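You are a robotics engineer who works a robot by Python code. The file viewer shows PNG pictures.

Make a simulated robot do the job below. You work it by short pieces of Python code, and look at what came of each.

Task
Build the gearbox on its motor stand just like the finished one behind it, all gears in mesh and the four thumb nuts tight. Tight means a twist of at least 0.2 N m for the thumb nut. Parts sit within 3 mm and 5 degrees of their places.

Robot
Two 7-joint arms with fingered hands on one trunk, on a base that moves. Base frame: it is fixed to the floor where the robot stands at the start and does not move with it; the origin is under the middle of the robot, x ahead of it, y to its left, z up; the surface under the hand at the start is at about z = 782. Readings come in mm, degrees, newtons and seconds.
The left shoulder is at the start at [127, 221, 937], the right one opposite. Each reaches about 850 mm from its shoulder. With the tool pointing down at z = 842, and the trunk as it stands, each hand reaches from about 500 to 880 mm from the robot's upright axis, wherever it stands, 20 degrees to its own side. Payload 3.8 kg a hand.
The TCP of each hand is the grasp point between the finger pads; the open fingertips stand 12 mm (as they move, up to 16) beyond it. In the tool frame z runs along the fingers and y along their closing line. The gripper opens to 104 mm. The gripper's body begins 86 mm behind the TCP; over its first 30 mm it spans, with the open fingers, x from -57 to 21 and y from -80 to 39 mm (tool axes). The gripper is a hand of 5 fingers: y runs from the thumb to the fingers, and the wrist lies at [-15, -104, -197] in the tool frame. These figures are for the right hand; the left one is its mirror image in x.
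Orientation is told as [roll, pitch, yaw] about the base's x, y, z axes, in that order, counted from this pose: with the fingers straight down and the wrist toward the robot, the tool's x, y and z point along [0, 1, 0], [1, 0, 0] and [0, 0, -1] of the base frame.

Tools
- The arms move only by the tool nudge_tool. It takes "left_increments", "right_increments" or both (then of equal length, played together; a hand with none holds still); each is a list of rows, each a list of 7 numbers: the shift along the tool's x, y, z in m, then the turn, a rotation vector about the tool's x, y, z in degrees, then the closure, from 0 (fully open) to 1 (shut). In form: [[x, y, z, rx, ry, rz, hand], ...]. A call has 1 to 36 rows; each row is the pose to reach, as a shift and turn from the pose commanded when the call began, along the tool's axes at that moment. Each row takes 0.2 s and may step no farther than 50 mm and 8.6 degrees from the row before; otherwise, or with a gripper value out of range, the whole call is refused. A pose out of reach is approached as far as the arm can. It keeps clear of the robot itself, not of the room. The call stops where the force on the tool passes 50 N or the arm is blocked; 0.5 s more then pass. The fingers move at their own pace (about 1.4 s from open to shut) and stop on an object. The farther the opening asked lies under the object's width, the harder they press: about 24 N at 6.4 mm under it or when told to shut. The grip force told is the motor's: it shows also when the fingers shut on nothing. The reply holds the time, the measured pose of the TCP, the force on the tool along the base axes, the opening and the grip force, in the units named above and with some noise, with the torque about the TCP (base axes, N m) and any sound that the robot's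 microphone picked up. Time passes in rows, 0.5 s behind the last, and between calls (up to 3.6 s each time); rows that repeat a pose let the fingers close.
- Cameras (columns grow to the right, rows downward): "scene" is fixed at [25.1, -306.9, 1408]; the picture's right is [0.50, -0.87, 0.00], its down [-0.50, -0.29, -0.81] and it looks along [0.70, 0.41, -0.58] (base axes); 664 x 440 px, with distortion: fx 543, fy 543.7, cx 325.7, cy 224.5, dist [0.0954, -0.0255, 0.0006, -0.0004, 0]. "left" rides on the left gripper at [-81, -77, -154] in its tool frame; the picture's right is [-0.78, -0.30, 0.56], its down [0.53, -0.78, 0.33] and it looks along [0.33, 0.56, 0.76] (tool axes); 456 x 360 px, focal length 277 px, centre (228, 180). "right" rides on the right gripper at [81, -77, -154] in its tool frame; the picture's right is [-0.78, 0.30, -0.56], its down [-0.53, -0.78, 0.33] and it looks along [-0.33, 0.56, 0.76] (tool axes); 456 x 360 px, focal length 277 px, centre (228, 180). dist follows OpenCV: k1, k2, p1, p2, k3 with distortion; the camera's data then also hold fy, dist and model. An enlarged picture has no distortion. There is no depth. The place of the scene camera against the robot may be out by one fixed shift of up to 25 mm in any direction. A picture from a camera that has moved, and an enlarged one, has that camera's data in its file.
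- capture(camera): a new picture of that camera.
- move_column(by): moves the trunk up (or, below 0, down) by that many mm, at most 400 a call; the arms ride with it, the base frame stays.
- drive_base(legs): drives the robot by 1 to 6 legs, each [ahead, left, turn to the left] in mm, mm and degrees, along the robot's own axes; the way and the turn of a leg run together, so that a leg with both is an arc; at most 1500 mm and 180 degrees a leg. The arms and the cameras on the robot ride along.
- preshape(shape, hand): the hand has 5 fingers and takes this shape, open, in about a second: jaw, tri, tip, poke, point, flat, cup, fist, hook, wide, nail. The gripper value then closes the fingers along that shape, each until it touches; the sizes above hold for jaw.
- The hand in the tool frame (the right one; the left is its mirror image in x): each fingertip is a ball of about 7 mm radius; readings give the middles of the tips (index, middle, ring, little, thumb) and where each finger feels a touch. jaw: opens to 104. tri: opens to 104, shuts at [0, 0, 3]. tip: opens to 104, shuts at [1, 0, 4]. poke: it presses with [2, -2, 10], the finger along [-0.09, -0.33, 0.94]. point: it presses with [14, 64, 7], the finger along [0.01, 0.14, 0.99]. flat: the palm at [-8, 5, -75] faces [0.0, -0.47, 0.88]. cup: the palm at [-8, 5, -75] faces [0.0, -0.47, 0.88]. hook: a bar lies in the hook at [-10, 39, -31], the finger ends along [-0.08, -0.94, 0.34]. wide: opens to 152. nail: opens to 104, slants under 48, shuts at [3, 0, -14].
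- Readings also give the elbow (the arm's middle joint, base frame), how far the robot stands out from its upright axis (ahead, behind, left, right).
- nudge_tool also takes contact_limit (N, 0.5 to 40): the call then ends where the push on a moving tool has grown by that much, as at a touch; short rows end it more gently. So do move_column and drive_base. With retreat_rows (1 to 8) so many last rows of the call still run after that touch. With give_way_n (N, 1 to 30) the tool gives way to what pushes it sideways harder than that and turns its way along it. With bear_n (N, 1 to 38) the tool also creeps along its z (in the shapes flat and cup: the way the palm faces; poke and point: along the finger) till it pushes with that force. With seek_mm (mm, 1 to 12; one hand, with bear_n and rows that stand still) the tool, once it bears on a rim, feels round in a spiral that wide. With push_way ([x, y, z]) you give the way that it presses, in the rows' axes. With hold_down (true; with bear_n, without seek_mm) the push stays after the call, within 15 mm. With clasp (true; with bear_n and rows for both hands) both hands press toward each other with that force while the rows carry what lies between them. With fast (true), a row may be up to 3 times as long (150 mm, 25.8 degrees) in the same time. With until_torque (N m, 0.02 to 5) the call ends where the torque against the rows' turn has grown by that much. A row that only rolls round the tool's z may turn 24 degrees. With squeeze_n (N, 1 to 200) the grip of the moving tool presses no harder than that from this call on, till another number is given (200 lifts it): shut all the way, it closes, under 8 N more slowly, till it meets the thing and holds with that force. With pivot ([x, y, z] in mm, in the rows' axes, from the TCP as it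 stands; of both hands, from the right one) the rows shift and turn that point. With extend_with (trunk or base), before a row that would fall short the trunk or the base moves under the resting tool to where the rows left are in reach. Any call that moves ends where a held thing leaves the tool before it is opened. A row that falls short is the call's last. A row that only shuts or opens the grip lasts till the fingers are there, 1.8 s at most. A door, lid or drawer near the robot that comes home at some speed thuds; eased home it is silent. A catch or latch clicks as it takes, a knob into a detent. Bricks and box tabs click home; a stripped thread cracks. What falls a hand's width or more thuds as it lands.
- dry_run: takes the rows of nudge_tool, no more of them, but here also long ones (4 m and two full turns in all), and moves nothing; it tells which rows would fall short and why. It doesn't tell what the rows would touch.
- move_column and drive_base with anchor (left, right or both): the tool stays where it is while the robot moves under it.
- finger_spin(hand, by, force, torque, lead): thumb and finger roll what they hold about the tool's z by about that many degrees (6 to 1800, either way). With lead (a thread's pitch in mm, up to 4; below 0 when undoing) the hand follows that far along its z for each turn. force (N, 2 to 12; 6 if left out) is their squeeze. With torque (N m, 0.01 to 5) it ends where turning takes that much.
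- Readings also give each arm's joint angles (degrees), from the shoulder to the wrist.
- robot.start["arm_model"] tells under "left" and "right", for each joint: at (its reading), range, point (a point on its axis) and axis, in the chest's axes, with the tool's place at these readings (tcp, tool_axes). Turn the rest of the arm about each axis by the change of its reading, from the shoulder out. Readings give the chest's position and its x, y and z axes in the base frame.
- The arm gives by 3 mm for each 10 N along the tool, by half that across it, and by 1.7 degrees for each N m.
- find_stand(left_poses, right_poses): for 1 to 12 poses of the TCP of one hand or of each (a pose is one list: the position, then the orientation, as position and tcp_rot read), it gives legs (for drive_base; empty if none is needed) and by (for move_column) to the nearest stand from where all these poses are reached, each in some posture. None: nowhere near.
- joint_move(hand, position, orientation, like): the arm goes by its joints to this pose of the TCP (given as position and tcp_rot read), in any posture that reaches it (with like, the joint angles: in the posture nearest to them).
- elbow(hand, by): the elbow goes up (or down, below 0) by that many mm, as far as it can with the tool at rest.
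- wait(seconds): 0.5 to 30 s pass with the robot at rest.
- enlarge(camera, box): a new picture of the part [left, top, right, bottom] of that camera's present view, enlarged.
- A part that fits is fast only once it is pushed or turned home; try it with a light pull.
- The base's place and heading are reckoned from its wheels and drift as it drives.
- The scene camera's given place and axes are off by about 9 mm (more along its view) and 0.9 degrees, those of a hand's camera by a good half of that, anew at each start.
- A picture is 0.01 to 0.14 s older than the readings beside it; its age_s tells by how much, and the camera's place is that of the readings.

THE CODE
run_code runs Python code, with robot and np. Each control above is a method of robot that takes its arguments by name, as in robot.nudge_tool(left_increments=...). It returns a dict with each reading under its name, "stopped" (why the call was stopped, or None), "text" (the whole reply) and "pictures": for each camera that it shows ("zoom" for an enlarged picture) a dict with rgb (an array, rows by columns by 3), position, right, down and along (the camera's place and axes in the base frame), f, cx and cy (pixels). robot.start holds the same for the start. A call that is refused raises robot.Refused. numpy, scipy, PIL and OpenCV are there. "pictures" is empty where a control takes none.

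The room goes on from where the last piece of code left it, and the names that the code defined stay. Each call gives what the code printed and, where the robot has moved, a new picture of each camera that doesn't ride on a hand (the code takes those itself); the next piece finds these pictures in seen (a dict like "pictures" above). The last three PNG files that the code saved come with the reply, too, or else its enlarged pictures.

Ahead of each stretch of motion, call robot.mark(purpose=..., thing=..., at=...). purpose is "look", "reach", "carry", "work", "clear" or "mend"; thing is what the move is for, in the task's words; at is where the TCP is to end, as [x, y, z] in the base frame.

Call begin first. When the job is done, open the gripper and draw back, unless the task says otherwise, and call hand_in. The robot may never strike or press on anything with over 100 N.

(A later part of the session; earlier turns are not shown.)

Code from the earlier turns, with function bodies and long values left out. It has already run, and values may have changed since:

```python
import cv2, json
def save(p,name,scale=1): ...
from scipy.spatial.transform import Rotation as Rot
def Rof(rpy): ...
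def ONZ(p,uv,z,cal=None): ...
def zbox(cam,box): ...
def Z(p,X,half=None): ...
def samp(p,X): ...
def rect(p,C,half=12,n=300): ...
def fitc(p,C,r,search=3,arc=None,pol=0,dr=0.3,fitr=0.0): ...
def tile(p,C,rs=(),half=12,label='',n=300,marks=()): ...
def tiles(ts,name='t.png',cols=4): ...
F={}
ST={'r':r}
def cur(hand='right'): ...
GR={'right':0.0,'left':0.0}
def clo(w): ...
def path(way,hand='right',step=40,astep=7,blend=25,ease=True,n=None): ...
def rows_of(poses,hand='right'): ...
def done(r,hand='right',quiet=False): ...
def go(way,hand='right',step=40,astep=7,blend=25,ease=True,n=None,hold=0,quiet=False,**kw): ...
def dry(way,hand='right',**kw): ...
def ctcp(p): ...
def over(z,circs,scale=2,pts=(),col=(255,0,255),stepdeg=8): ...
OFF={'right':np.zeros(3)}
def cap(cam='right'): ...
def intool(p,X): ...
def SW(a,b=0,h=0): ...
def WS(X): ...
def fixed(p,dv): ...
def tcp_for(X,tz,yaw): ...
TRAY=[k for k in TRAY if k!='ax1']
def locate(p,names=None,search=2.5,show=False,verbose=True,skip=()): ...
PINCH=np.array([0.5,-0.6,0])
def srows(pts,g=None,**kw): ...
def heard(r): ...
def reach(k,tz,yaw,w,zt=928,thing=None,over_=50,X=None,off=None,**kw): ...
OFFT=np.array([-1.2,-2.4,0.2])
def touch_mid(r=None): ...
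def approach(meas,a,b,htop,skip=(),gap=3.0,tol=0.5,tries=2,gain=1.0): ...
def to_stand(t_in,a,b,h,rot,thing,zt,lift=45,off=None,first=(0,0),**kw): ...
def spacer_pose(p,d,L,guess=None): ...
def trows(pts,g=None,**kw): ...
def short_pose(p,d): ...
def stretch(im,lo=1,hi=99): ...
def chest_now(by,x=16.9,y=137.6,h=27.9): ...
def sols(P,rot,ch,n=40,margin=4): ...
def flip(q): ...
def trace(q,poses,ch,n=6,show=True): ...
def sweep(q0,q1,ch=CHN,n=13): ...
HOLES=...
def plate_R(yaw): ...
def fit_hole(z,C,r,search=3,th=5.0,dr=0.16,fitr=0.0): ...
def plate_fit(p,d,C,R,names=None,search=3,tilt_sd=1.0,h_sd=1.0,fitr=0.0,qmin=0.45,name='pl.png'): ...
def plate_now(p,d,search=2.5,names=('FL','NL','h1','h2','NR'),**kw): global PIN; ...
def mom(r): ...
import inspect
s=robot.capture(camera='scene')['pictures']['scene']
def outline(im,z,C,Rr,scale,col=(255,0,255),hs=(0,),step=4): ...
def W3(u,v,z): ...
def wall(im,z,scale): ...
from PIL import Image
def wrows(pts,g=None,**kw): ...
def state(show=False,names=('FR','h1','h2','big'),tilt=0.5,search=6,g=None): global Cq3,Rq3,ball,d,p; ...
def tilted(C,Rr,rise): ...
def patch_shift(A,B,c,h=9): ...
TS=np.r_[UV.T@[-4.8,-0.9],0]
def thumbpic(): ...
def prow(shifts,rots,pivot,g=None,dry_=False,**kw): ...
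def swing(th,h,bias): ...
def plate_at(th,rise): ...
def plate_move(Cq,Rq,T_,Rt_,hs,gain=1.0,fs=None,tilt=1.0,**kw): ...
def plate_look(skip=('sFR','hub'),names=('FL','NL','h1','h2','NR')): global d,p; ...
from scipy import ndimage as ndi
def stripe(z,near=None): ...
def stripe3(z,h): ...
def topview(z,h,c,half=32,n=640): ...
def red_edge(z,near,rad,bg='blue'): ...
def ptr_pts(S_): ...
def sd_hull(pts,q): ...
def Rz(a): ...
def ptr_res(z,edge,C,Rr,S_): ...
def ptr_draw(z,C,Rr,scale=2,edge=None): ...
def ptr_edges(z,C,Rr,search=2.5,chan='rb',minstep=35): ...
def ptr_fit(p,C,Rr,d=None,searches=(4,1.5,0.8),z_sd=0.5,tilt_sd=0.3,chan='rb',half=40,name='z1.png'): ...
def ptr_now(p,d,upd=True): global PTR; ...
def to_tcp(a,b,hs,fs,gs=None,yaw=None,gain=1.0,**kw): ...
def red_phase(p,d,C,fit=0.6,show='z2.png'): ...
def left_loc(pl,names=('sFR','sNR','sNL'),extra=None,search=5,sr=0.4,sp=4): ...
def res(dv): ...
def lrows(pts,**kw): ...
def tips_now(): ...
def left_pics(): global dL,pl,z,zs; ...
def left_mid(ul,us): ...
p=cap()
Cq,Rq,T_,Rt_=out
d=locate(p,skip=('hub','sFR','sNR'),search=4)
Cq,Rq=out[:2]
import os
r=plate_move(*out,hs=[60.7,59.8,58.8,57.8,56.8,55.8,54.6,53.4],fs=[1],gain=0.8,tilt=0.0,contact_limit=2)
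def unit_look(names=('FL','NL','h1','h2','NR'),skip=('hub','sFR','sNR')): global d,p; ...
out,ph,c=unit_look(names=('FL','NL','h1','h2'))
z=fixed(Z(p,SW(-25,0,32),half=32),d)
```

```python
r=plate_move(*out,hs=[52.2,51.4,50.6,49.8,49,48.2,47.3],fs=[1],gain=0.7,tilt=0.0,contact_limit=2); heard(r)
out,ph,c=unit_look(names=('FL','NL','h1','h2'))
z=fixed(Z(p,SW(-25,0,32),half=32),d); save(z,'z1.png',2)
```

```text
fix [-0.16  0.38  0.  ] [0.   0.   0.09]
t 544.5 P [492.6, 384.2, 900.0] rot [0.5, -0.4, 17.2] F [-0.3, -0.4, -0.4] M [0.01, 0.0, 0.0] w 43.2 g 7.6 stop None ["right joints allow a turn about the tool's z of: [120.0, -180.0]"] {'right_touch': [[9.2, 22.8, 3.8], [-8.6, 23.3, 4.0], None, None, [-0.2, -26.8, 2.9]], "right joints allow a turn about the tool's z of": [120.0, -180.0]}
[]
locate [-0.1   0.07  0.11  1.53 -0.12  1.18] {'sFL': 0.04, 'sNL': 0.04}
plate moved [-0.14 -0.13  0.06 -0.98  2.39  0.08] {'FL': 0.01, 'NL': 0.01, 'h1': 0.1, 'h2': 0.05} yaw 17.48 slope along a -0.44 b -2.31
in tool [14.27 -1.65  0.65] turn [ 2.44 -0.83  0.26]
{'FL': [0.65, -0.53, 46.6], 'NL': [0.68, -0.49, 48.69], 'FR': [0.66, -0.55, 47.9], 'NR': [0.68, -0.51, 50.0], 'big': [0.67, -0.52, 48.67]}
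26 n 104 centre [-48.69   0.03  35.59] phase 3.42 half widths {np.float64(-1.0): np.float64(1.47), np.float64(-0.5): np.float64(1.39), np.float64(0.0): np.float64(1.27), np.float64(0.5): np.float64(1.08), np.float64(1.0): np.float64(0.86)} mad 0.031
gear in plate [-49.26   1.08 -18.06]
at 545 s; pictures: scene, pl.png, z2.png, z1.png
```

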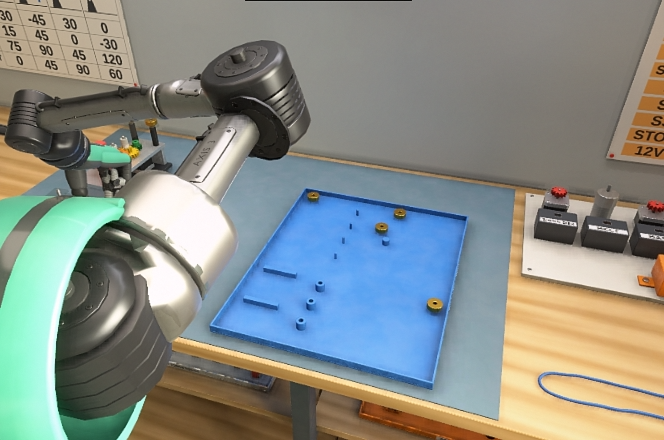

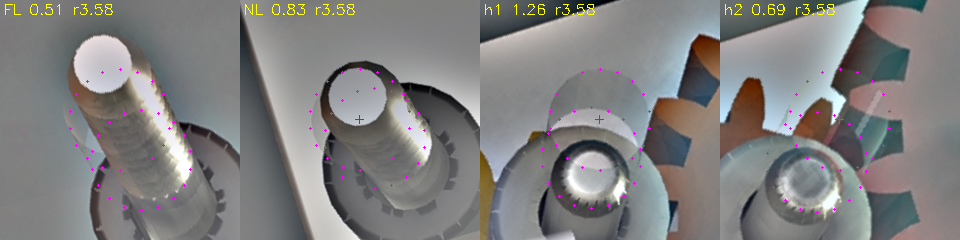

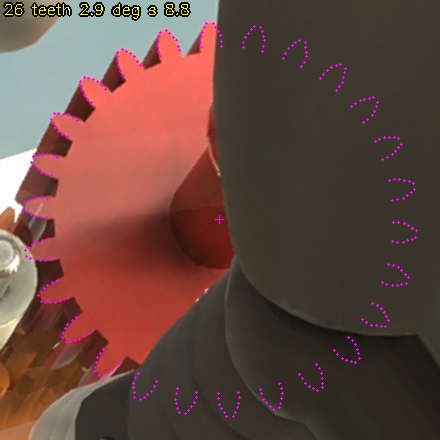

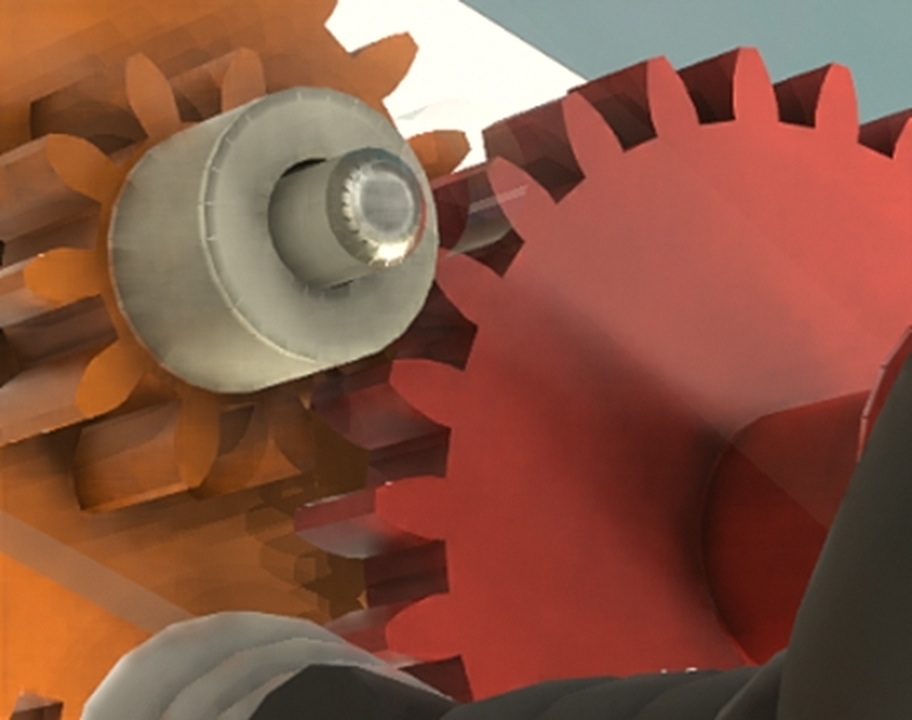

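```python
r=srows([(-0.45,0.35,-0.3),(-0.45,0.35,-1.0),(-0.45,0.35,-1.8)],contact_limit=2); heard(r)
PIN=(np.array([14.35,-1.48,0.71]),Rot.from_rotvec([-0.14,-0.62,0.34],degrees=True).as_matrix()@np.diag([1,1,-1.]))
p=cap(); d=locate(p,skip=('hub','sFR','sNR'),search=4); T_,Rt_=ctcp(fixed(p,d))
Cq,Rq=plate_fit(p,d,T_+Rt_@PIN[0],Rt_@PIN[1],names=('FL','NL','h1','h2'),search=0.8,tilt_sd=0.15,h_sd=0.15)
print({k:np.round(WS(Cq+Rq@[a,b,-5])-[a,b,0],2).tolist() for k,((a,b),r_) in HOLES.items()})
ph,c=red_phase(p,d,Cq+Rq@[-49.17,0,-18.1],fit=0.8); print('gear in plate',Rq.T@(c-Cq))
```

```text
t 545.5 P [492.2, 381.6, 896.3] rot [0.5, -0.4, 17.2] F [0.0, 0.0, -1.3] M [0.03, -0.02, -0.03] w 43.2 g 7.5 stop None ["right joints allow a turn about the tool's z of: [120.0, -190.0]"] {'right_touch': [[8.8, 22.9, 4.1], [-7.8, 23.4, 4.5], None, None, [-0.4, -26.5, 2.7]], "right joints allow a turn about the tool's z of": [120.0, -190.0]}
[]
locate [-0.07  0.05  0.08  1.04  0.06  0.84] {'sFL': 0.03, 'sNL': 0.03}
plate moved [ 0.01 -0.08 -0.04  0.02  0.02 -0.46] {'NL': 0.02, 'h1': 0.13, 'h2': 0.06} yaw 16.89 slope along a -0.14 b 0.26
{'FL': [-0.27, 0.94, 45.38], 'NL': [0.28, 0.95, 45.14], 'FR': [-0.26, -0.87, 45.81], 'NR': [0.29, -0.86, 45.57], 'h1': [0.01, 0.26, 45.42], 'h2': [0.01, -0.1, 45.51], 'big': [0.01, -0.48, 45.6]}
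26 n 98 centre [-49.14   0.33  32.5 ] phase 4.02 half widths {np.float64(-1.0): np.float64(1.49), np.float64(-0.5): np.float64(1.4), np.float64(0.0): np.float64(1.31), np.float64(0.5): np.float64(1.12), np.float64(1.0): np.float64(0.88)} mad 0.042
gear in plate [-49.11   0.75 -18.1 ]
at 546 s; pictures: scene, pl.png, z2.png
```

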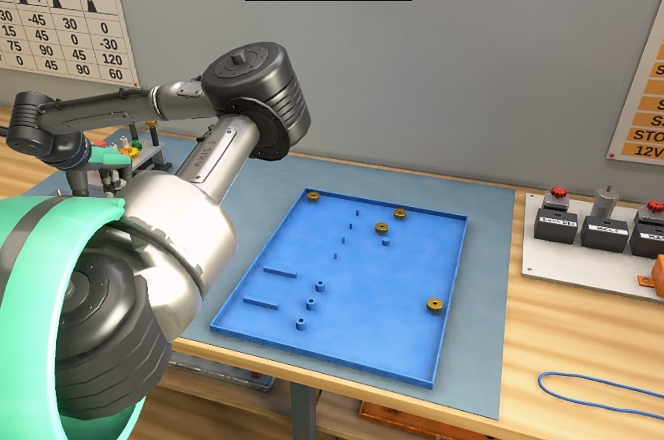

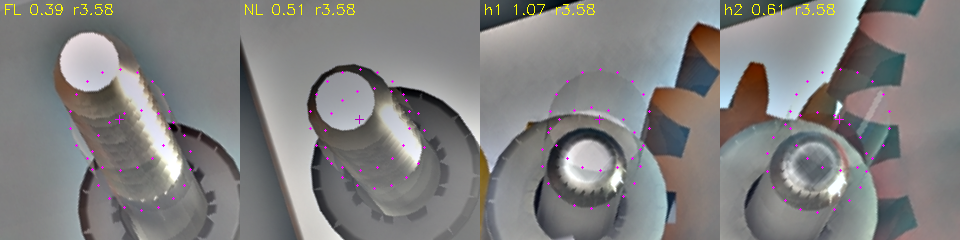

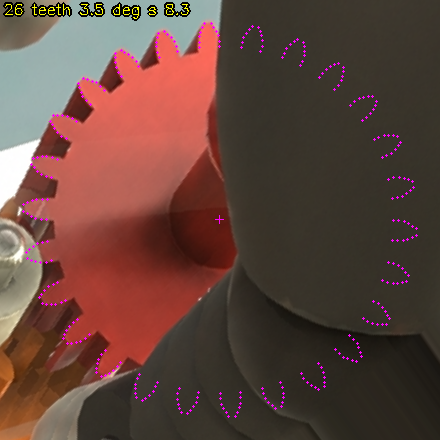

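```python
r=srows([(0,0,-h_) for h_ in (0.7,1.5,2.3,3.1,3.9,4.6,5.2,5.8,6.3)],contact_limit=2.2); heard(r)
p=cap(); d=locate(p,skip=('hub','sFR','sNR'),search=4); T_,Rt_=ctcp(fixed(p,d)); B=WS(T_+Rt_@(PIN[0]+[0,0,5])); print('plate bottom',B)
ph,c=red_phase(p,d,SW(-49.12,0,28.2),fit=0.8)
if B[2]<41.0 and 'pop' not in r['text']:
    robot.mark(purpose="clear",thing="clear plate",at=(cur()[0]+[0,0,50]).tolist())
    r=trows([(0,0,0,clo(58)),(0,0,-0.5,clo(58)),(0,0,-6,clo(58)),(0,0,-18,clo(58)),(0,0,-34,clo(56)),(0,0,-46,clo(52)),(0,0,-50,clo(50))],squeeze_n=200); heard(r)
    p=cap(); d=locate(p,skip=('hub','sFR','sNR'),search=4); save(p,'r.png',2)
    ph,c=red_phase(p,d,SW(-49.12,0,28.2),fit=0.8)
```

```text
t 547.6 P [492.4, 383.4, 890.1] rot [0.5, -0.4, 17.2] F [0.1, 0.0, -0.2] M [0.02, 0.01, 0.01] w 43.2 g 7.8 stop None ["right joints allow a turn about the tool's z of: [120.0, -190.0]"] {'right_touch': [[8.8, 22.8, 4.2], [-8.0, 23.2, 4.9], None, None, [0.4, -27.5, 3.2]], "right joints allow a turn about the tool's z of": [120.0, -190.0]}
[]
locate [-0.03  0.04  0.04  1.48 -0.28  0.82] {'sFL': 0.02, 'sNL': 0.02}
plate bottom [ 0.27  0.35 39.91]
26 n 88 centre [-48.9    0.24  28.2 ] phase 4.37 half widths {np.float64(-1.0): np.float64(1.45), np.float64(-0.5): np.float64(1.36), np.float64(0.0): np.float64(1.25), np.float64(0.5): np.float64(1.07), np.float64(1.0): np.float64(0.87)} mad 0.041
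t 550.3 P [492.9, 382.9, 940.5] rot [0.5, -0.4, 17.2] F [0.2, -0.1, -0.4] M [0.01, 0.0, 0.0] w 49.8 g 0.1 stop None ["right joints allow a turn about the tool's z of: [120.0, -180.0]"] {"right joints allow a turn about the tool's z of": [120.0, -180.0]}
[]
locate [-0.01  0.02  0.    0.42 -0.2   1.41] {'sFL': 0.01, 'sNL': 0.01}
26 n 98 centre [-49.22   0.12  28.2 ] phase 4.19 half widths {np.float64(-1.0): np.float64(1.51), np.float64(-0.5): np.float64(1.45), np.float64(0.0): np.float64(1.31), np.float64(0.5): np.float64(1.15), np.float64(1.0): np.float64(0.95)} mad 0.039
at 550 s; pictures: scene, r.png, z2.png
```

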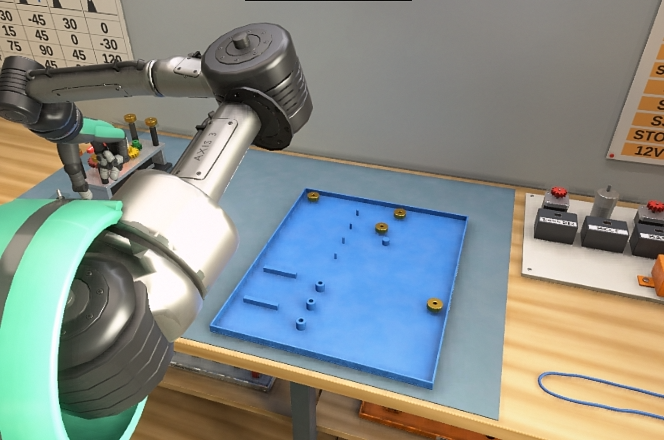

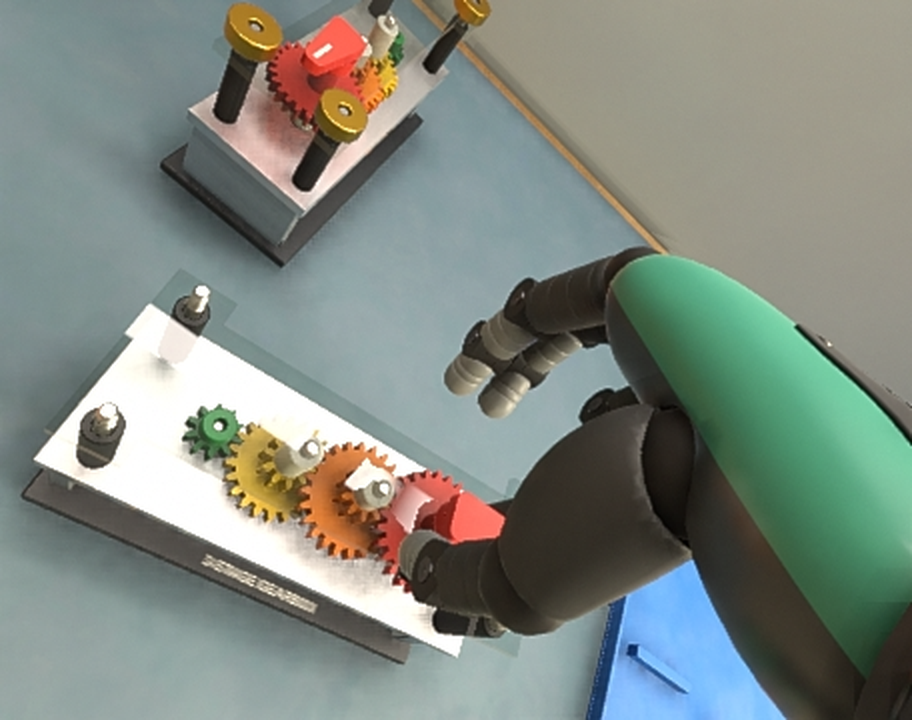

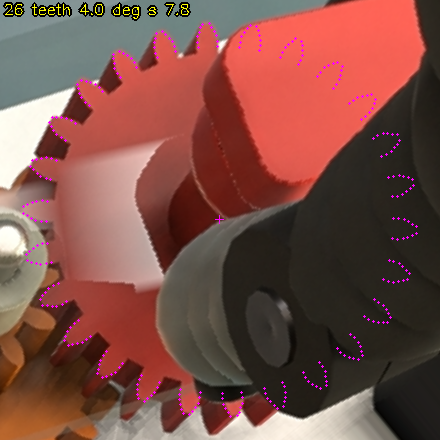

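```python
s3=cap('scene')
for nm,c in (('nutA',(313,195)),('nutB',(400,211)),('nutC',(382,225)),('holder',(322,284))):
    sh,qq=patch_shift(s['rgb'],s3['rgb'],c)
    X0=ONZ(s3,np.array(c,float),797); X1=ONZ(s3,np.array(c,float)+sh,797); print(nm,sh,round(qq,2),(X1-X0)[:2])
print({k:F[k] for k in TRAY},TS,OFFT,PINCH)
save(zbox('scene',[290,175,420,261]),'z1.png',2); save(zbox('scene',[385,270,495,343]),'z2.png',2)
```

```text
nutA [0.   1.38] 0.95 [-4.57 -2.75]
nutB [0.25 2.25] 0.93 [-7.11 -3.65]
nutC [-0.25  2.12] 0.96 [-6.61 -2.58]
holder [-1.75  2.5 ] 0.97 [-6.83 -0.61]
{'nutA': array([828.39, 187.29, 799.36]), 'nutB': array([861.38,   6.28, 799.33]), 'nutC': array([800.07,  16.5 , 799.35]), 'nutD': array([ 652.43, -146.41,  799.58])} [-4.51 -1.88  0.  ] [-1.2 -2.4  0.2] [ 0.5 -0.6  0. ]
at 550 s; pictures: z1.png, z2.png
```

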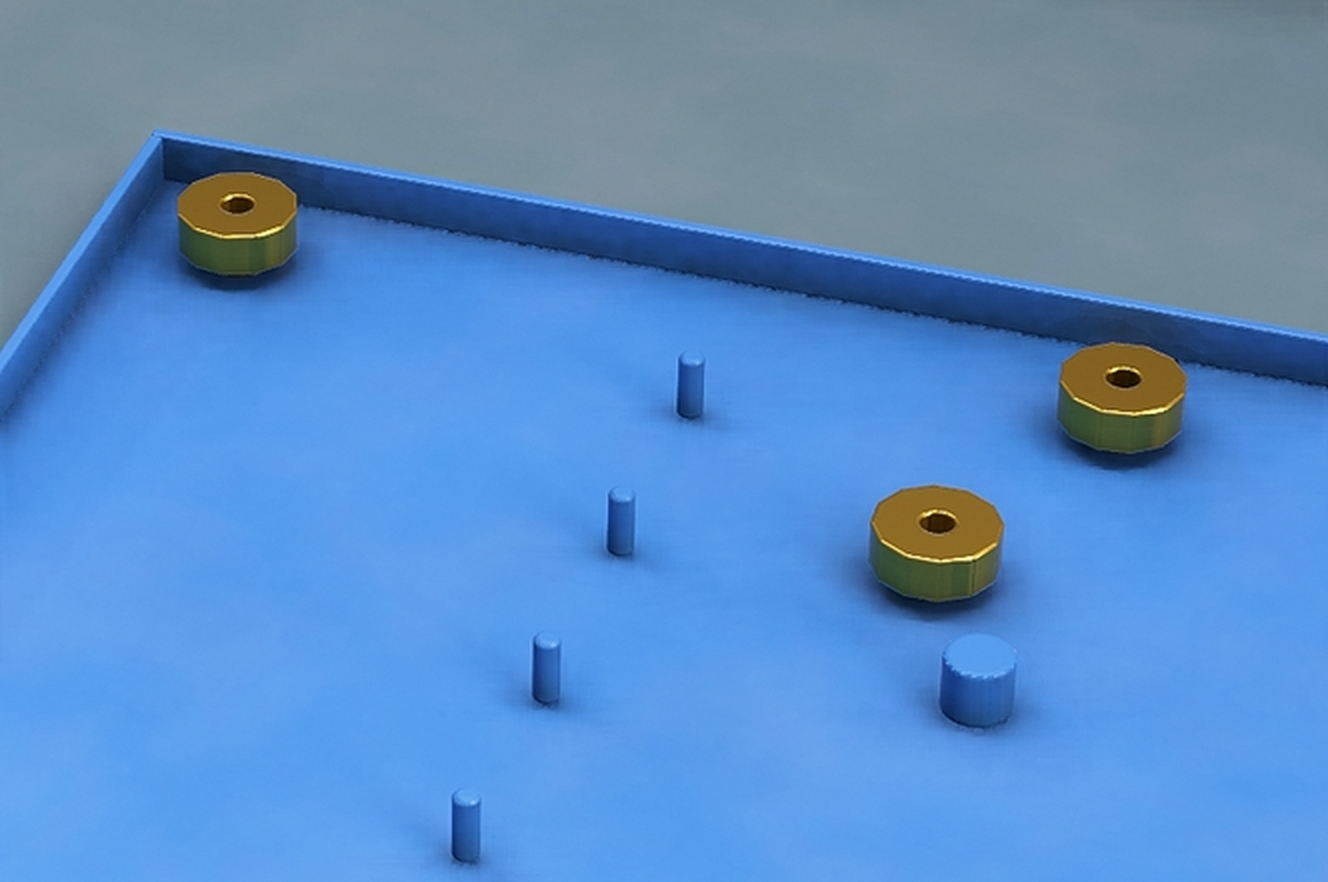

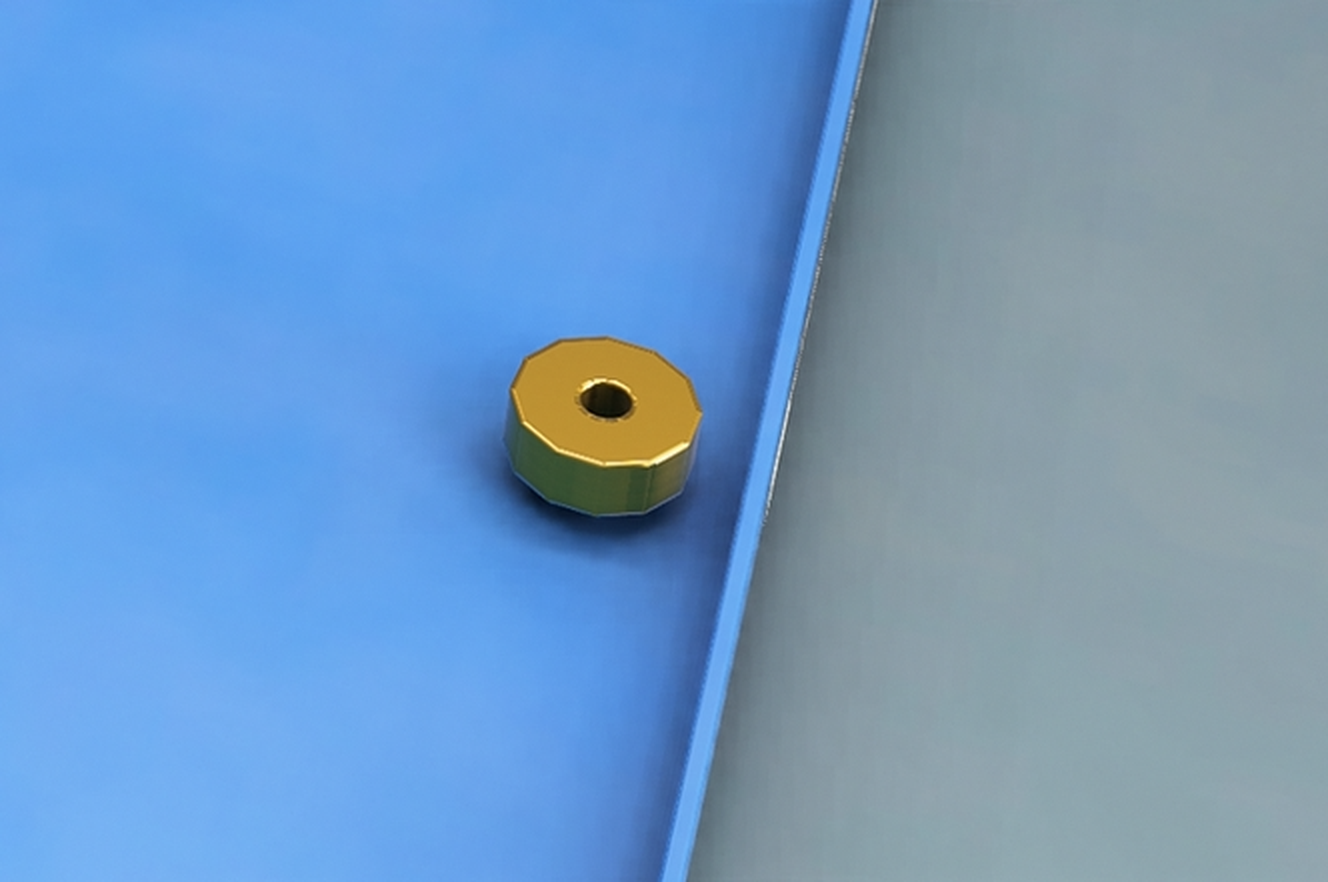

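```python
for k,sh in (('nutA',(-4.6,-2.75)),('nutB',(-7.1,-3.65)),('nutC',(-6.6,-2.6)),('nutD',(-8.8,-1.2))): F[k]=F[k]-TS+[sh[0],sh[1],0]
TZN=-0.2; OFFT=np.array([-1.0,-2.5,-0.6])
yaw=50; Tn=tcp_for(F['nutC'],TZN,yaw)+OFFT
robot.mark(purpose="reach",thing="thumb nut",at=Tn.tolist())
r=done(robot.preshape(shape='tip',hand='right')); GR['right']=0.0
psR=path([([600,230,945],[0,0,28],clo(70)),(Tn+[-6,8,75],[0,0,yaw],clo(38)),(Tn+[0,0,28],[0,0,yaw],clo(35))],blend=35)
psL=path([([225,655,1040],None)],'left',n=len(psR))
rl,rr_=rows_of(psL,'left'),rows_of(psR,'right')
t=robot.dry_run(left_increments=rl,right_increments=rr_)['text']; print(t[:160])
assert t.startswith('every')
r=robot.nudge_tool(left_increments=rl,right_increments=rr_); GR['right']=rr_[-1][6]; done(r); print(r['right_joint angles'])
def nut_see(p,X,search=5,d=None,name='z1.png'):
    z=Z(p,X); z=z if d is None else fixed(z,d); C,rr,s_=fitc(z,X,3.5,search=search,pol=1,fitr=0.25)
    # corners of the 12-sided top
    best=max(((np.mean([np.linalg.norm(samp(z,C+(11.6/np.cos(np.radians((a_-ph+15)%30-15))+0.35)*np.array([np.cos(np.radians(a_)),np.sin(np.radians(a_)),0]))-samp(z,C+(11.6/np.cos(np.radians((a_-ph+15)%30-15))-0.35)*np.array([np.cos(np.radians(a_)),np.sin(np.radians(a_)),0]))) for a_ in range(0,360,5)]),ph) for ph in range(0,30,3))) if False else (0,0)
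    tiles([tile(z,C,[rr,12.0],half=16,label='%.0f r%.2f'%(s_,rr),n=420)],name); return C,s_
p=cap(); C,s_=nut_see(p,F['nutC']); print(C,s_,'in tool',intool(p,C)); save(p,'r.png',2)
```

```text
t 551.2 P [492.8, 382.8, 940.2] rot [0.5, -0.4, 17.2] F [-0.4, 0.7, 0.3] M [0.01, 0.02, 0.0] w 92.8 g 0.1 stop None [] {}
every row is in reach
left fingertips at the last pose, as now bent (base frame): [[273.0, 679.0, 1039.0], [216.0, 661.0, 1089.0], [206.0, 674.0, 1097.0], [199.
t 555.1 P [795.5, 13.5, 827.5] rot [0.2, 0.1, 50.0] F [1.1, 0.5, -0.2] M [0.02, 0.01, -0.04] w 31.8 g 0.1 stop None ["left joints allow a turn about the tool's z of: [120.0, -50.0]", "right joints allow a turn about the tool's z of: [130.0, -20.0]"] {"right joints allow a turn about the tool's z of": [130.0, -20.0]}
[99.5, 61.8, -104.3, 56.4, 121.9, -45.8, -40.4]
[797.08  14.59 799.35] 11.541284 in tool [-0.22  0.87 26.73]
at 555 s; pictures: scene, z1.png, r.png
```

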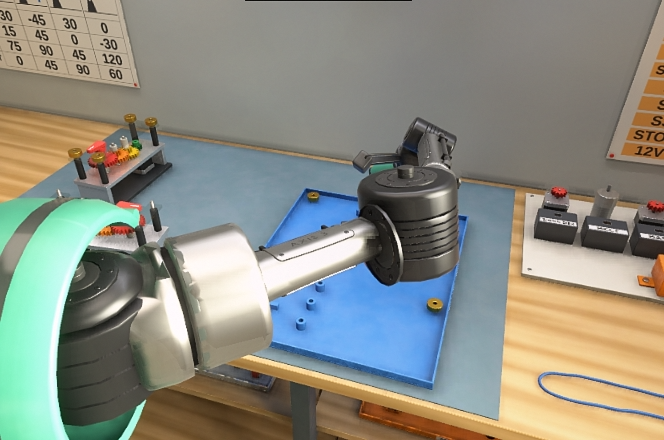

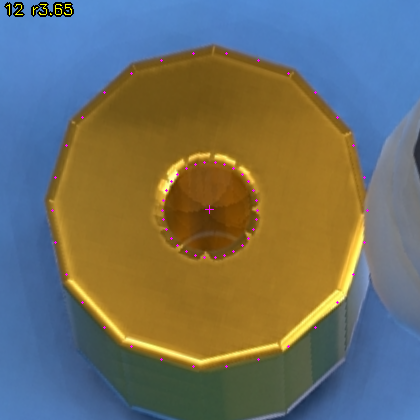

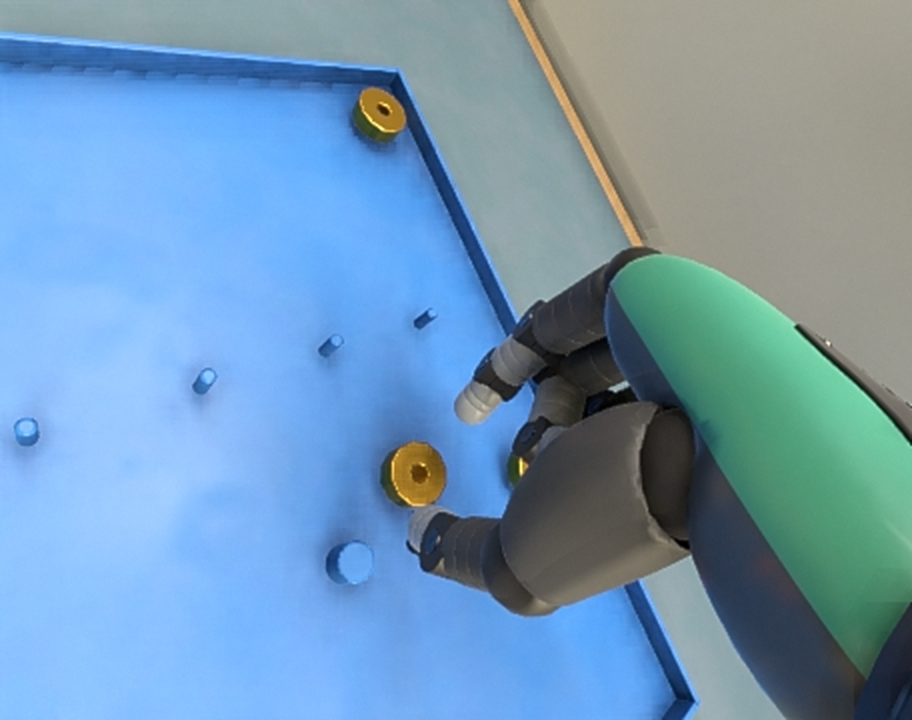

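```python
def nut_fit(p,X,d=None,search=2.0,name='z1.png',ret_tile=False,arc=None):
    z=Z(p,X); z=z if d is None else fixed(z,d); X=np.array(X,float)
    n=720; half=18.; res_=2*half/n; im=ndi.gaussian_filter(rect(z,X-[0,0,0.45],half,n).astype(np.float32),(1.2,1.2,0))
    def S_(xy):
        i=(n-1)/2-xy[...,0]/res_; j=(n-1)/2-xy[...,1]/res_
        return np.stack([ndi.map_coordinates(im[...,k],[i,j],order=1,mode='nearest') for k in range(3)],-1)
    t=np.linspace(-2.4,2.4,5)
    def score(c,ph,ap=11.59):
        an=np.radians(ph+30*np.arange(12)); nn=np.c_[np.cos(an),np.sin(an)]; tt=np.c_[-np.sin(an),np.cos(an)]
        base=(ap*nn[:,None]+t[None,:,None]*tt[:,None]).reshape(-1,2); nv=np.repeat(nn,len(t),0); q=c[:,None]+base
        a,b=S_(q-0.14*nv),S_(q+0.14*nv); gold=lambda v:(v[...,0]+v[...,1])/2-v[...,2]
        return np.sqrt(np.clip(np.abs(gold(a)-gold(b))+0.3*np.linalg.norm(a-b,axis=-1),0,90)+1).mean(1)
    g=np.arange(-search,search+1e-6,0.15); c=np.stack(np.meshgrid(g,g),-1).reshape(-1,2); phs=np.arange(0,30,3.)
    sc=np.array([score(c,ph) for ph in phs]); i,j=np.unravel_index(sc.argmax(),sc.shape); c0,ph0=c[j],phs[i]
    g=np.arange(-0.2,0.201,0.04); c=np.stack(np.meshgrid(g,g),-1).reshape(-1,2)+c0; best=(-1,)
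    for ph in ph0+np.arange(-2,2.1,0.5):
        for ap in (11.45,11.55,11.65,11.75):
            s_=score(c,ph,ap)
            if s_.max()>best[0]: best=(s_.max(),c[s_.argmax()],ph,ap)
    s_,c0,ph,ap=best; C=X+[c0[0],c0[1],0]
    tl=tile(z,C-[0,0,0.45],half=16,n=420,label='%.1f ph %.1f ap %.2f'%(s_,ph%30,ap)); k=210/16
    for a_ in np.radians(ph+15+30*np.arange(12)):
        v=ap/np.cos(np.radians(15))*np.array([np.cos(a_),np.sin(a_)]); cv2.circle(tl,(int(round(209.5-v[1]*k)),int(round(209.5-v[0]*k))),2,(255,0,255),-1)
    if name: tiles([tl],name)
    return C,ph%30,s_,ap
C,phn,s_,ap=nut_fit(p,C); t=intool(p,C); print(C,phn,s_,ap,t)
e=t-PINCH-[0,0,TZN]; print(e)
r=trows([(e[0]*0.6,e[1]*0.6,3),(e[0],e[1],9),(e[0],e[1],16),(e[0],e[1],22),(e[0],e[1],e[2]-1.6),(e[0],e[1],e[2]-0.4)],g=clo(33),contact_limit=3)
p=cap(); C,phn,s_,ap=nut_fit(p,C,search=2.5,name='z2.png'); t=intool(p,C); print(C,phn,s_,ap,t,r['right_fingertips'])
```

```text
[797.73  14.8  799.35] 12.0 7.772864 11.75 [-0.59  1.44 26.72]
[-1.09  2.04 26.92]
t 556.6 P [798.3, 14.3, 800.0] rot [0.2, 0.2, 49.9] F [0.2, 0.0, -0.3] M [0.02, 0.0, 0.0] w 33.5 g 0.1 stop None ["right joints allow a turn about the tool's z of: [20.0, -20.0]"] {"right joints allow a turn about the tool's z of": [20.0, -20.0]}
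[797.86  15.75 799.35] 12.5 7.8527617 11.75 [ 1.2  -1.37  0.72] [[0.3, 24.1, 4.1], [-8.7, -3.9, -47.0], [-24.9, -6.9, -54.8], [-36.6, -7.6, -61.8], [-0.4, -24.4, 2.9]]
at 557 s; pictures: scene, z1.png, z2.png
```

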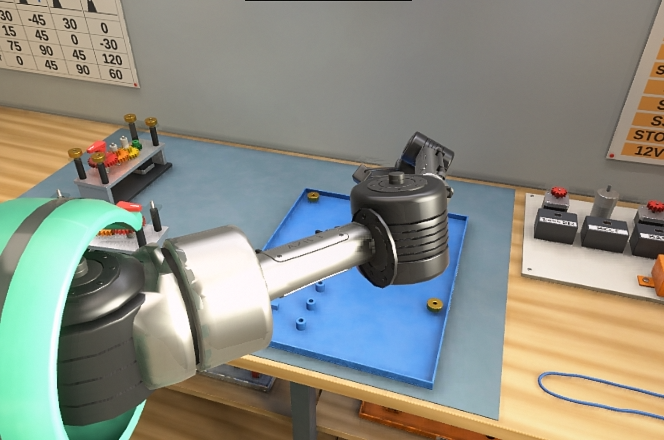

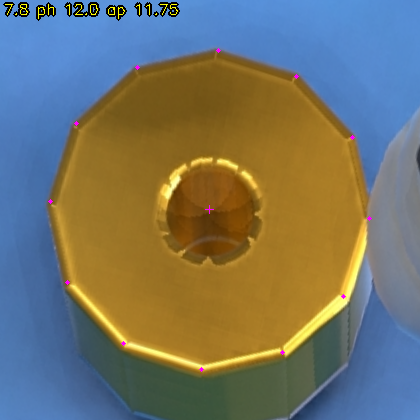

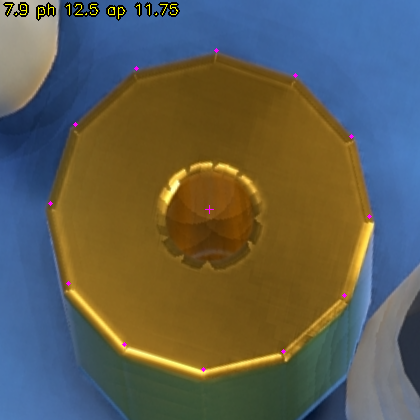

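```python
src=inspect.getsource(nut_fit).replace('ap=11.59','ap=11.95').replace('(11.45,11.55,11.65,11.75)','(11.8,11.88,11.96,12.04,12.12)').replace('[0,0,0.45]','[0,0,0.7]')
exec(src)
C,phn,s_,ap=nut_fit(p,C,search=1.0,name='z2.png'); t=intool(p,C); print(C,phn,s_,ap,t)
e=t-PINCH-[0,0,TZN]
r=trows([(e[0]*0.8,e[1]*0.8,e[2]*0.8,clo(30)),(e[0]*0.8,e[1]*0.8,e[2]*0.8,1.0)],squeeze_n=5); print(r['right_fingertips'])
p=cap(); C,phn,s_,ap=nut_fit(p,C,search=1.5,name='z1.png'); NIN=intool(p,C); print(phn,s_,ap,NIN)
```

```text
[797.61  15.76 799.35] 12.5 8.951429 12.04 [ 1.39 -1.52  0.72]
t 557.9 P [798.2, 13.2, 798.4] rot [0.2, 0.1, 49.9] F [-0.5, 0.6, 0.5] M [0.03, 0.02, -0.02] w 21.2 g 5.1 stop None ["right joints allow a turn about the tool's z of: [20.0, -20.0]"] {'right_touch': [[1.3, 11.7, 4.4], None, None, None, [0.0, -11.2, 2.9]], "right joints allow a turn about the tool's z of": [20.0, -20.0]}
[[1.7, 17.3, 4.0], [-8.9, -3.6, -48.9], [-25.2, -7.5, -57.9], [-36.0, -7.9, -63.2], [-0.6, -16.7, 3.6]]
12.5 7.4663186 12.04 [-0.38  1.06  0.86]
at 558 s; pictures: scene, z2.png, z1.png
```

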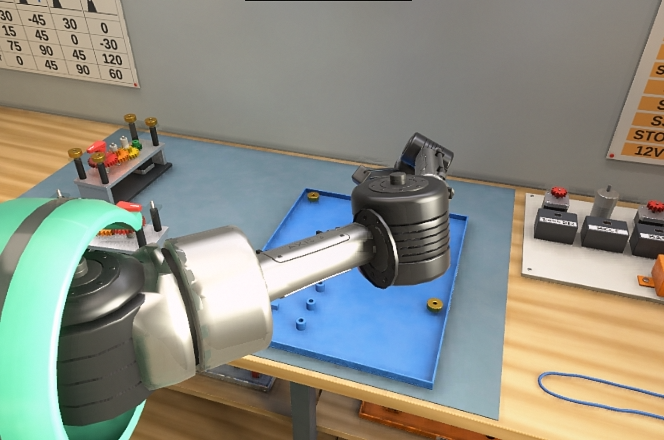

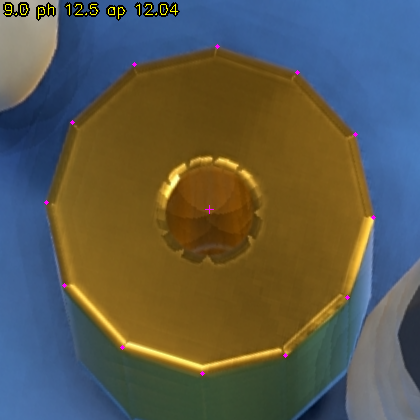

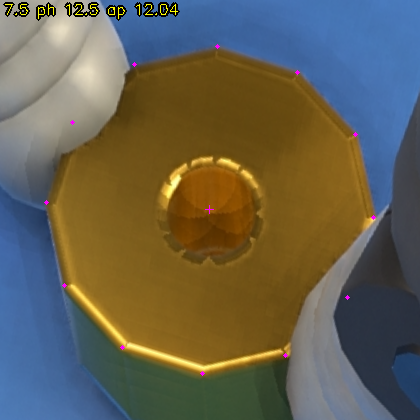

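```python
import inspect
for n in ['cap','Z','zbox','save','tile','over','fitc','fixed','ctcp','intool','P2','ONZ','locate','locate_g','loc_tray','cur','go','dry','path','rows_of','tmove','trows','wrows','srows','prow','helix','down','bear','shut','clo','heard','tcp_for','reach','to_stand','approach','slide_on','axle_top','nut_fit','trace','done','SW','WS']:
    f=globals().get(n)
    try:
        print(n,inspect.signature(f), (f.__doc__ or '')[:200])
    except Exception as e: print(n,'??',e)
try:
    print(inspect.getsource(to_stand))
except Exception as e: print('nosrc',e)
print(cur('right') if True else '')
print(NIN,OFF,OFFT,PINCH,TZN,GR)
```

```text
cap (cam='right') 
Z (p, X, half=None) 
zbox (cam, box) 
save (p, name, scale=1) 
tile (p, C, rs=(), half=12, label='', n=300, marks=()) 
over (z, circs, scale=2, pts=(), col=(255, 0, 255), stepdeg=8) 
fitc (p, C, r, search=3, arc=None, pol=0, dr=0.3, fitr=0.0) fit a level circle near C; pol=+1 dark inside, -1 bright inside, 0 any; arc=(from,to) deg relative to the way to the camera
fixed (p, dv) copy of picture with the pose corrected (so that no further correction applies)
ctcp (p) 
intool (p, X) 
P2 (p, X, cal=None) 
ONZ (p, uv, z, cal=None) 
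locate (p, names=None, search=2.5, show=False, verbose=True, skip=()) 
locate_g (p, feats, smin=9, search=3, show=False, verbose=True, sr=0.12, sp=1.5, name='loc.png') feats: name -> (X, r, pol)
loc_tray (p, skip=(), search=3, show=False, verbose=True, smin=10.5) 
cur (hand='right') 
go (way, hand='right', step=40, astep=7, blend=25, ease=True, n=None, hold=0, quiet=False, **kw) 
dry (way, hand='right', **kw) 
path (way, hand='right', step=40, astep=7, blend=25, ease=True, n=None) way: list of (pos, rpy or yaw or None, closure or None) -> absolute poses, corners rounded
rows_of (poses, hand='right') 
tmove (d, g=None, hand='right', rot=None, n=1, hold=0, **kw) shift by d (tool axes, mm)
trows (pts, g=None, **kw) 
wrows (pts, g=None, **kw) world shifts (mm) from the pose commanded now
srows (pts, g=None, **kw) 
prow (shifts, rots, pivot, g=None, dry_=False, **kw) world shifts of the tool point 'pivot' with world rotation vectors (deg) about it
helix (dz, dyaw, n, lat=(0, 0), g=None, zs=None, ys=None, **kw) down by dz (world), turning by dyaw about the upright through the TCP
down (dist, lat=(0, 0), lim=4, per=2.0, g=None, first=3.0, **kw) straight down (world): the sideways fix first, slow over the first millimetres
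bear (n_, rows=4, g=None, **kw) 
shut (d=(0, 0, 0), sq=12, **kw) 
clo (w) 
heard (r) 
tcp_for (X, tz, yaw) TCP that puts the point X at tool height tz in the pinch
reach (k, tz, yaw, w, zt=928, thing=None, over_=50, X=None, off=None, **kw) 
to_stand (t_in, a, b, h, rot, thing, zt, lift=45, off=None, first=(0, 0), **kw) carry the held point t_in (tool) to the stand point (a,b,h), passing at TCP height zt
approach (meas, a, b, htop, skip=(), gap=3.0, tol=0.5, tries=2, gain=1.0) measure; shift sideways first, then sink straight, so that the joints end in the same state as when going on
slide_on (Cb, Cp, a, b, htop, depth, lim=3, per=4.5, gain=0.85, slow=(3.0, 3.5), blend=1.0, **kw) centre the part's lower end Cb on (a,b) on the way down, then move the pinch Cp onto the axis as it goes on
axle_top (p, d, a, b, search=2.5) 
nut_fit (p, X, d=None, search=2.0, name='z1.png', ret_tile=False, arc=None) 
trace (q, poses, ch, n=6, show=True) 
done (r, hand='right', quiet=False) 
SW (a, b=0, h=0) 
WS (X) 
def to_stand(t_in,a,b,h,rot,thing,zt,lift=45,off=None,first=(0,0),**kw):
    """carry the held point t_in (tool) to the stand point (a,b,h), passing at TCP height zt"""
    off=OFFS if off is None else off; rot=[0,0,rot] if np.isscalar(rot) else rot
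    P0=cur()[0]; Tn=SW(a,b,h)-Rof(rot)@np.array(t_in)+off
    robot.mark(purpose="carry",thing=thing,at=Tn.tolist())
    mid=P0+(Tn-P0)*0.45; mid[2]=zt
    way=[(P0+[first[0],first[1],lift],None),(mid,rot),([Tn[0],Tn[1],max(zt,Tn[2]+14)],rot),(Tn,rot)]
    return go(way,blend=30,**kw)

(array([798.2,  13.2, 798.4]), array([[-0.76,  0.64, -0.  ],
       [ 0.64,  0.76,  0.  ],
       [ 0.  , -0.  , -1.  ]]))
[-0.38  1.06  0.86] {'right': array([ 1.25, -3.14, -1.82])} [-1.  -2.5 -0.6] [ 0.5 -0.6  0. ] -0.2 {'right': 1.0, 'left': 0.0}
at 558 s; pictures: none, as the robot has not moved
```

```python
p=cap(); save(p,'a.png',2)
s=cap('scene'); save(s,'b.png',2)
print(ST['r']['text'][:1800])
```

```text
clock: 557.9
left_position: [223.0, 653.1, 1041.1]
left_tcp_rot: [-0.4, 0.4, 26.6]
left_force: [-0.3, -0.2, 0.1]
left_moment: [0.01, 0.03, -0.01]
left_gripper_width: 99.6
left_gripper_force: 0.1
left_shape: tip
left_fingertips: [[-0.5, 55.1, 3.6], [9.0, -4.0, -47.2], [24.4, -7.0, -55.6], [37.0, -8.8, -61.1], [-0.1, -60.3, 2.4]]
left_joint angles: [89.3, 99.5, -53.8, 127.2, 89.5, -75.9, 29.4]
left_elbow: [-184.1, 612.0, 1129.0]
right_position: [798.2, 13.2, 798.4]
right_tcp_rot: [0.2, 0.1, 49.9]
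right_force: [-0.5, 0.6, 0.5]
right_moment: [0.03, 0.02, -0.02]
right_gripper_width: 21.2
right_gripper_force: 5.1
right_shape: tip
right_fingertips: [[1.7, 17.3, 4.0], [-8.9, -3.6, -48.9], [-25.2, -7.5, -57.9], [-36.0, -7.9, -63.2], [-0.6, -16.7, 3.6]]
right_touch: [[1.3, 11.7, 4.4], -, -, -, [0.0, -11.2, 2.9]]
right_joint angles: [95.1, 59.7, -102.6, 53.3, 123.9, -43.9, -43.2]
right_elbow: [435.9, -158.8, 1079.4]
right joints allow a turn about the tool's z of: [20.0, -20.0]
trunk travel left (down, up): [-188.0, 269.0]
robot x, y, heading: [16.9, 137.6, 27.9]
stands out: [685.0, 385.0, 582.0, 584.0]
chest position: [37.1, 149.5, 1113.1]
chest axes: [[0.8695, 0.4566, -0.1883], [-0.4649, 0.8854, 0.0], [0.1668, 0.0875, 0.9821]]
at 558 s; pictures: a.png, b.png
```

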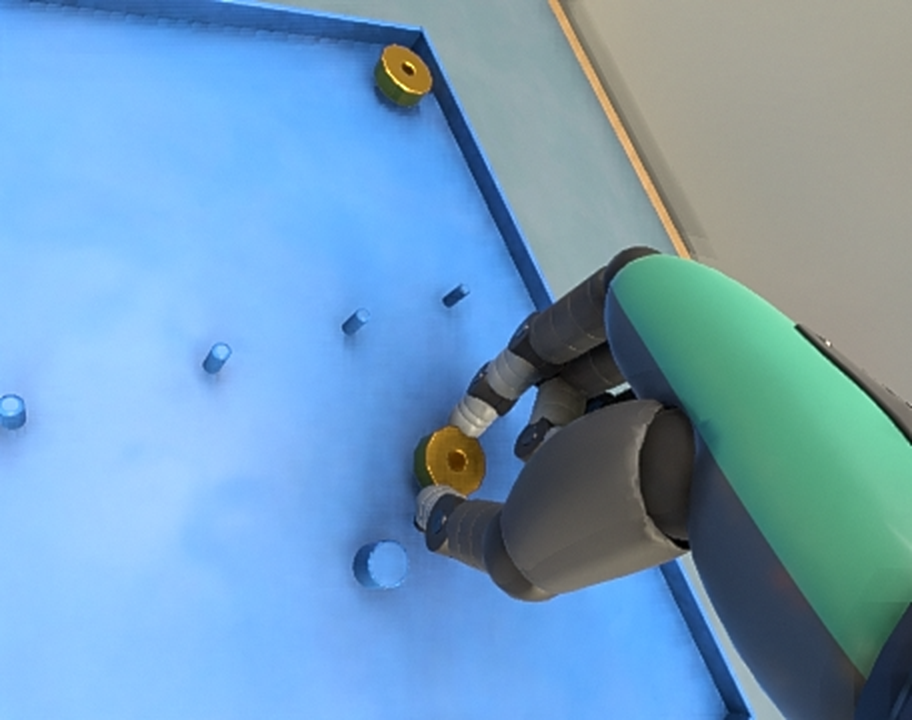

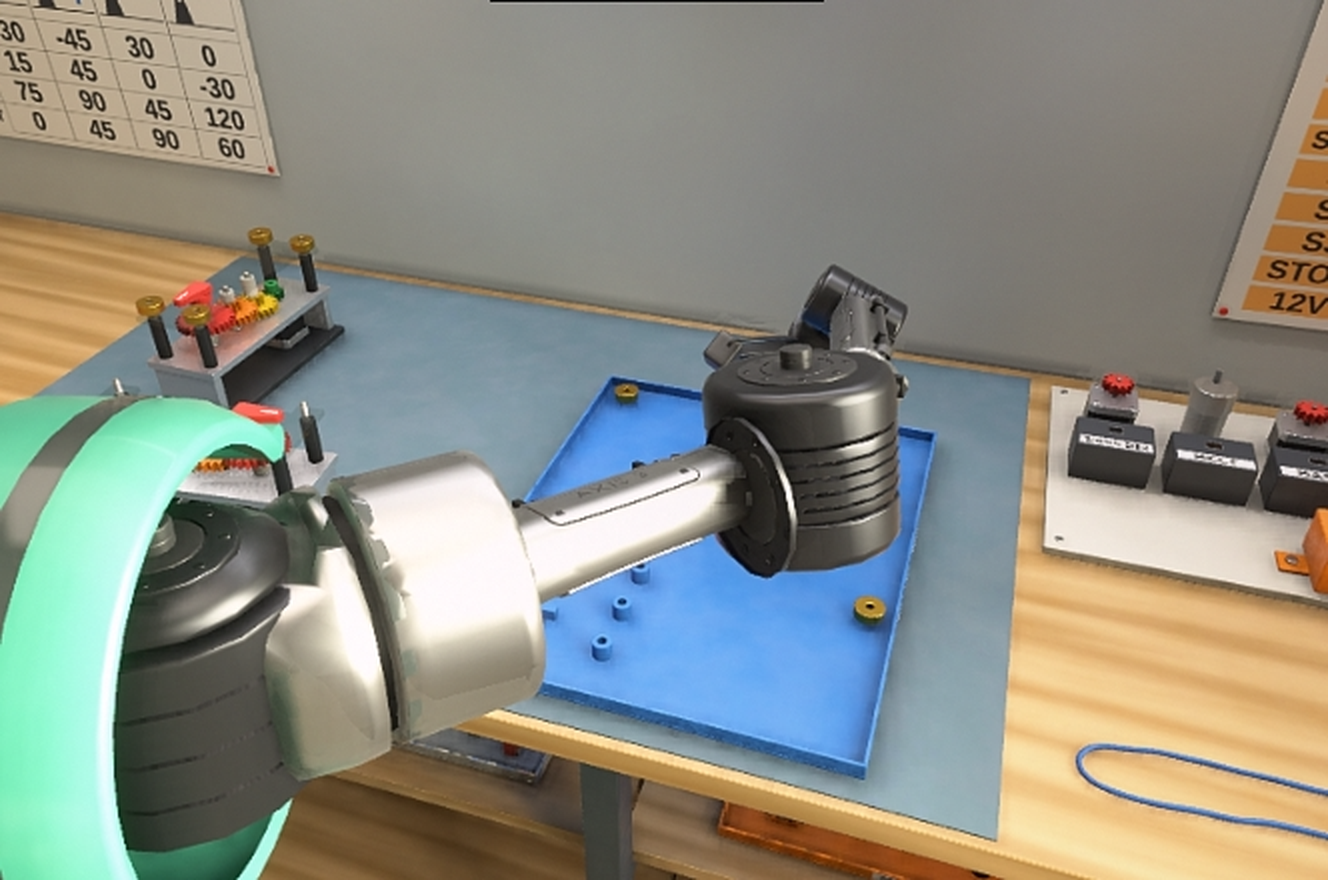

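```python
OFFN=np.array([-1.3,-2.2,-0.6])
def nut_way(nin,a,b,yaw,zt=940,gap=9,lift=45,off=None):
    off=OFFN if off is None else off; rot=[0,0,yaw]
    P0=cur()[0]; Tn=SW(a,b,57.35+gap)-Rof(rot)@(np.array(nin)+[0,0,13])+off
    mid=P0+(Tn-P0)*0.45; mid[2]=zt
    return Tn,[(P0+[0,0,lift],None),(mid,rot),([Tn[0],Tn[1],max(zt,Tn[2]+14)+2],rot),(Tn,rot)]
Tn,way=nut_way(NIN,85,26,50); print(Tn)
print(dry(way,blend=30))
```

```text
[485.57 484.9  925.25]
every row is in reach
right fingertips at the last pose, as now bent (base frame): [[495.0, 499.0, 921.0], [489.0, 476.0, 974.0], [500.0, 464.0, 983.0], [507.0, 456.0, 988.0], [474.0, 472.0, 922.0]]
None
at 558 s; pictures: scene
```

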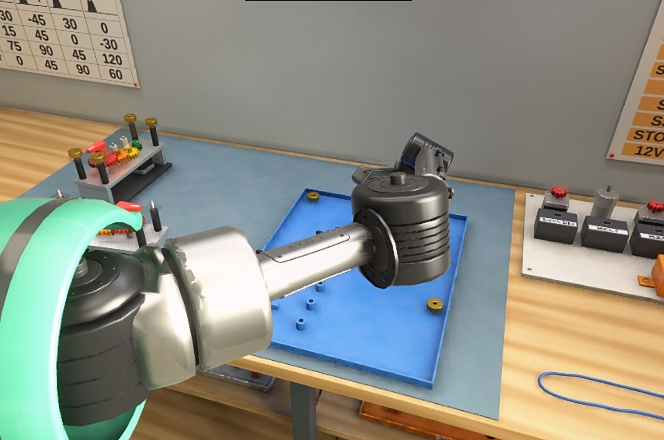

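```python
robot.mark(purpose="carry",thing="thumb nut",at=(Tn-[0,0,10]).tolist())
r=go(way,blend=30); heard(r)
p=cap(); save(p,'a.png',2)
d=locate(p,skip=('hub','sFL'),show=True)
```

```text
t 562.0 P [482.9, 484.9, 924.6] rot [0.0, 0.2, 50.4] F [1.2, 0.5, -0.3] M [-0.02, -0.01, -0.02] w 20.7 g 5.0 stop None ["right joints allow a turn about the tool's z of: [90.0, -90.0]"] {'right_touch': [[0.6, 11.7, 3.0], None, None, None, [0.3, -11.6, 3.0]], "right joints allow a turn about the tool's z of": [90.0, -90.0]}
[]
locate [0. 0. 0. 0. 0. 0.] NONE
at 562 s; pictures: scene, a.png, loc.png
```

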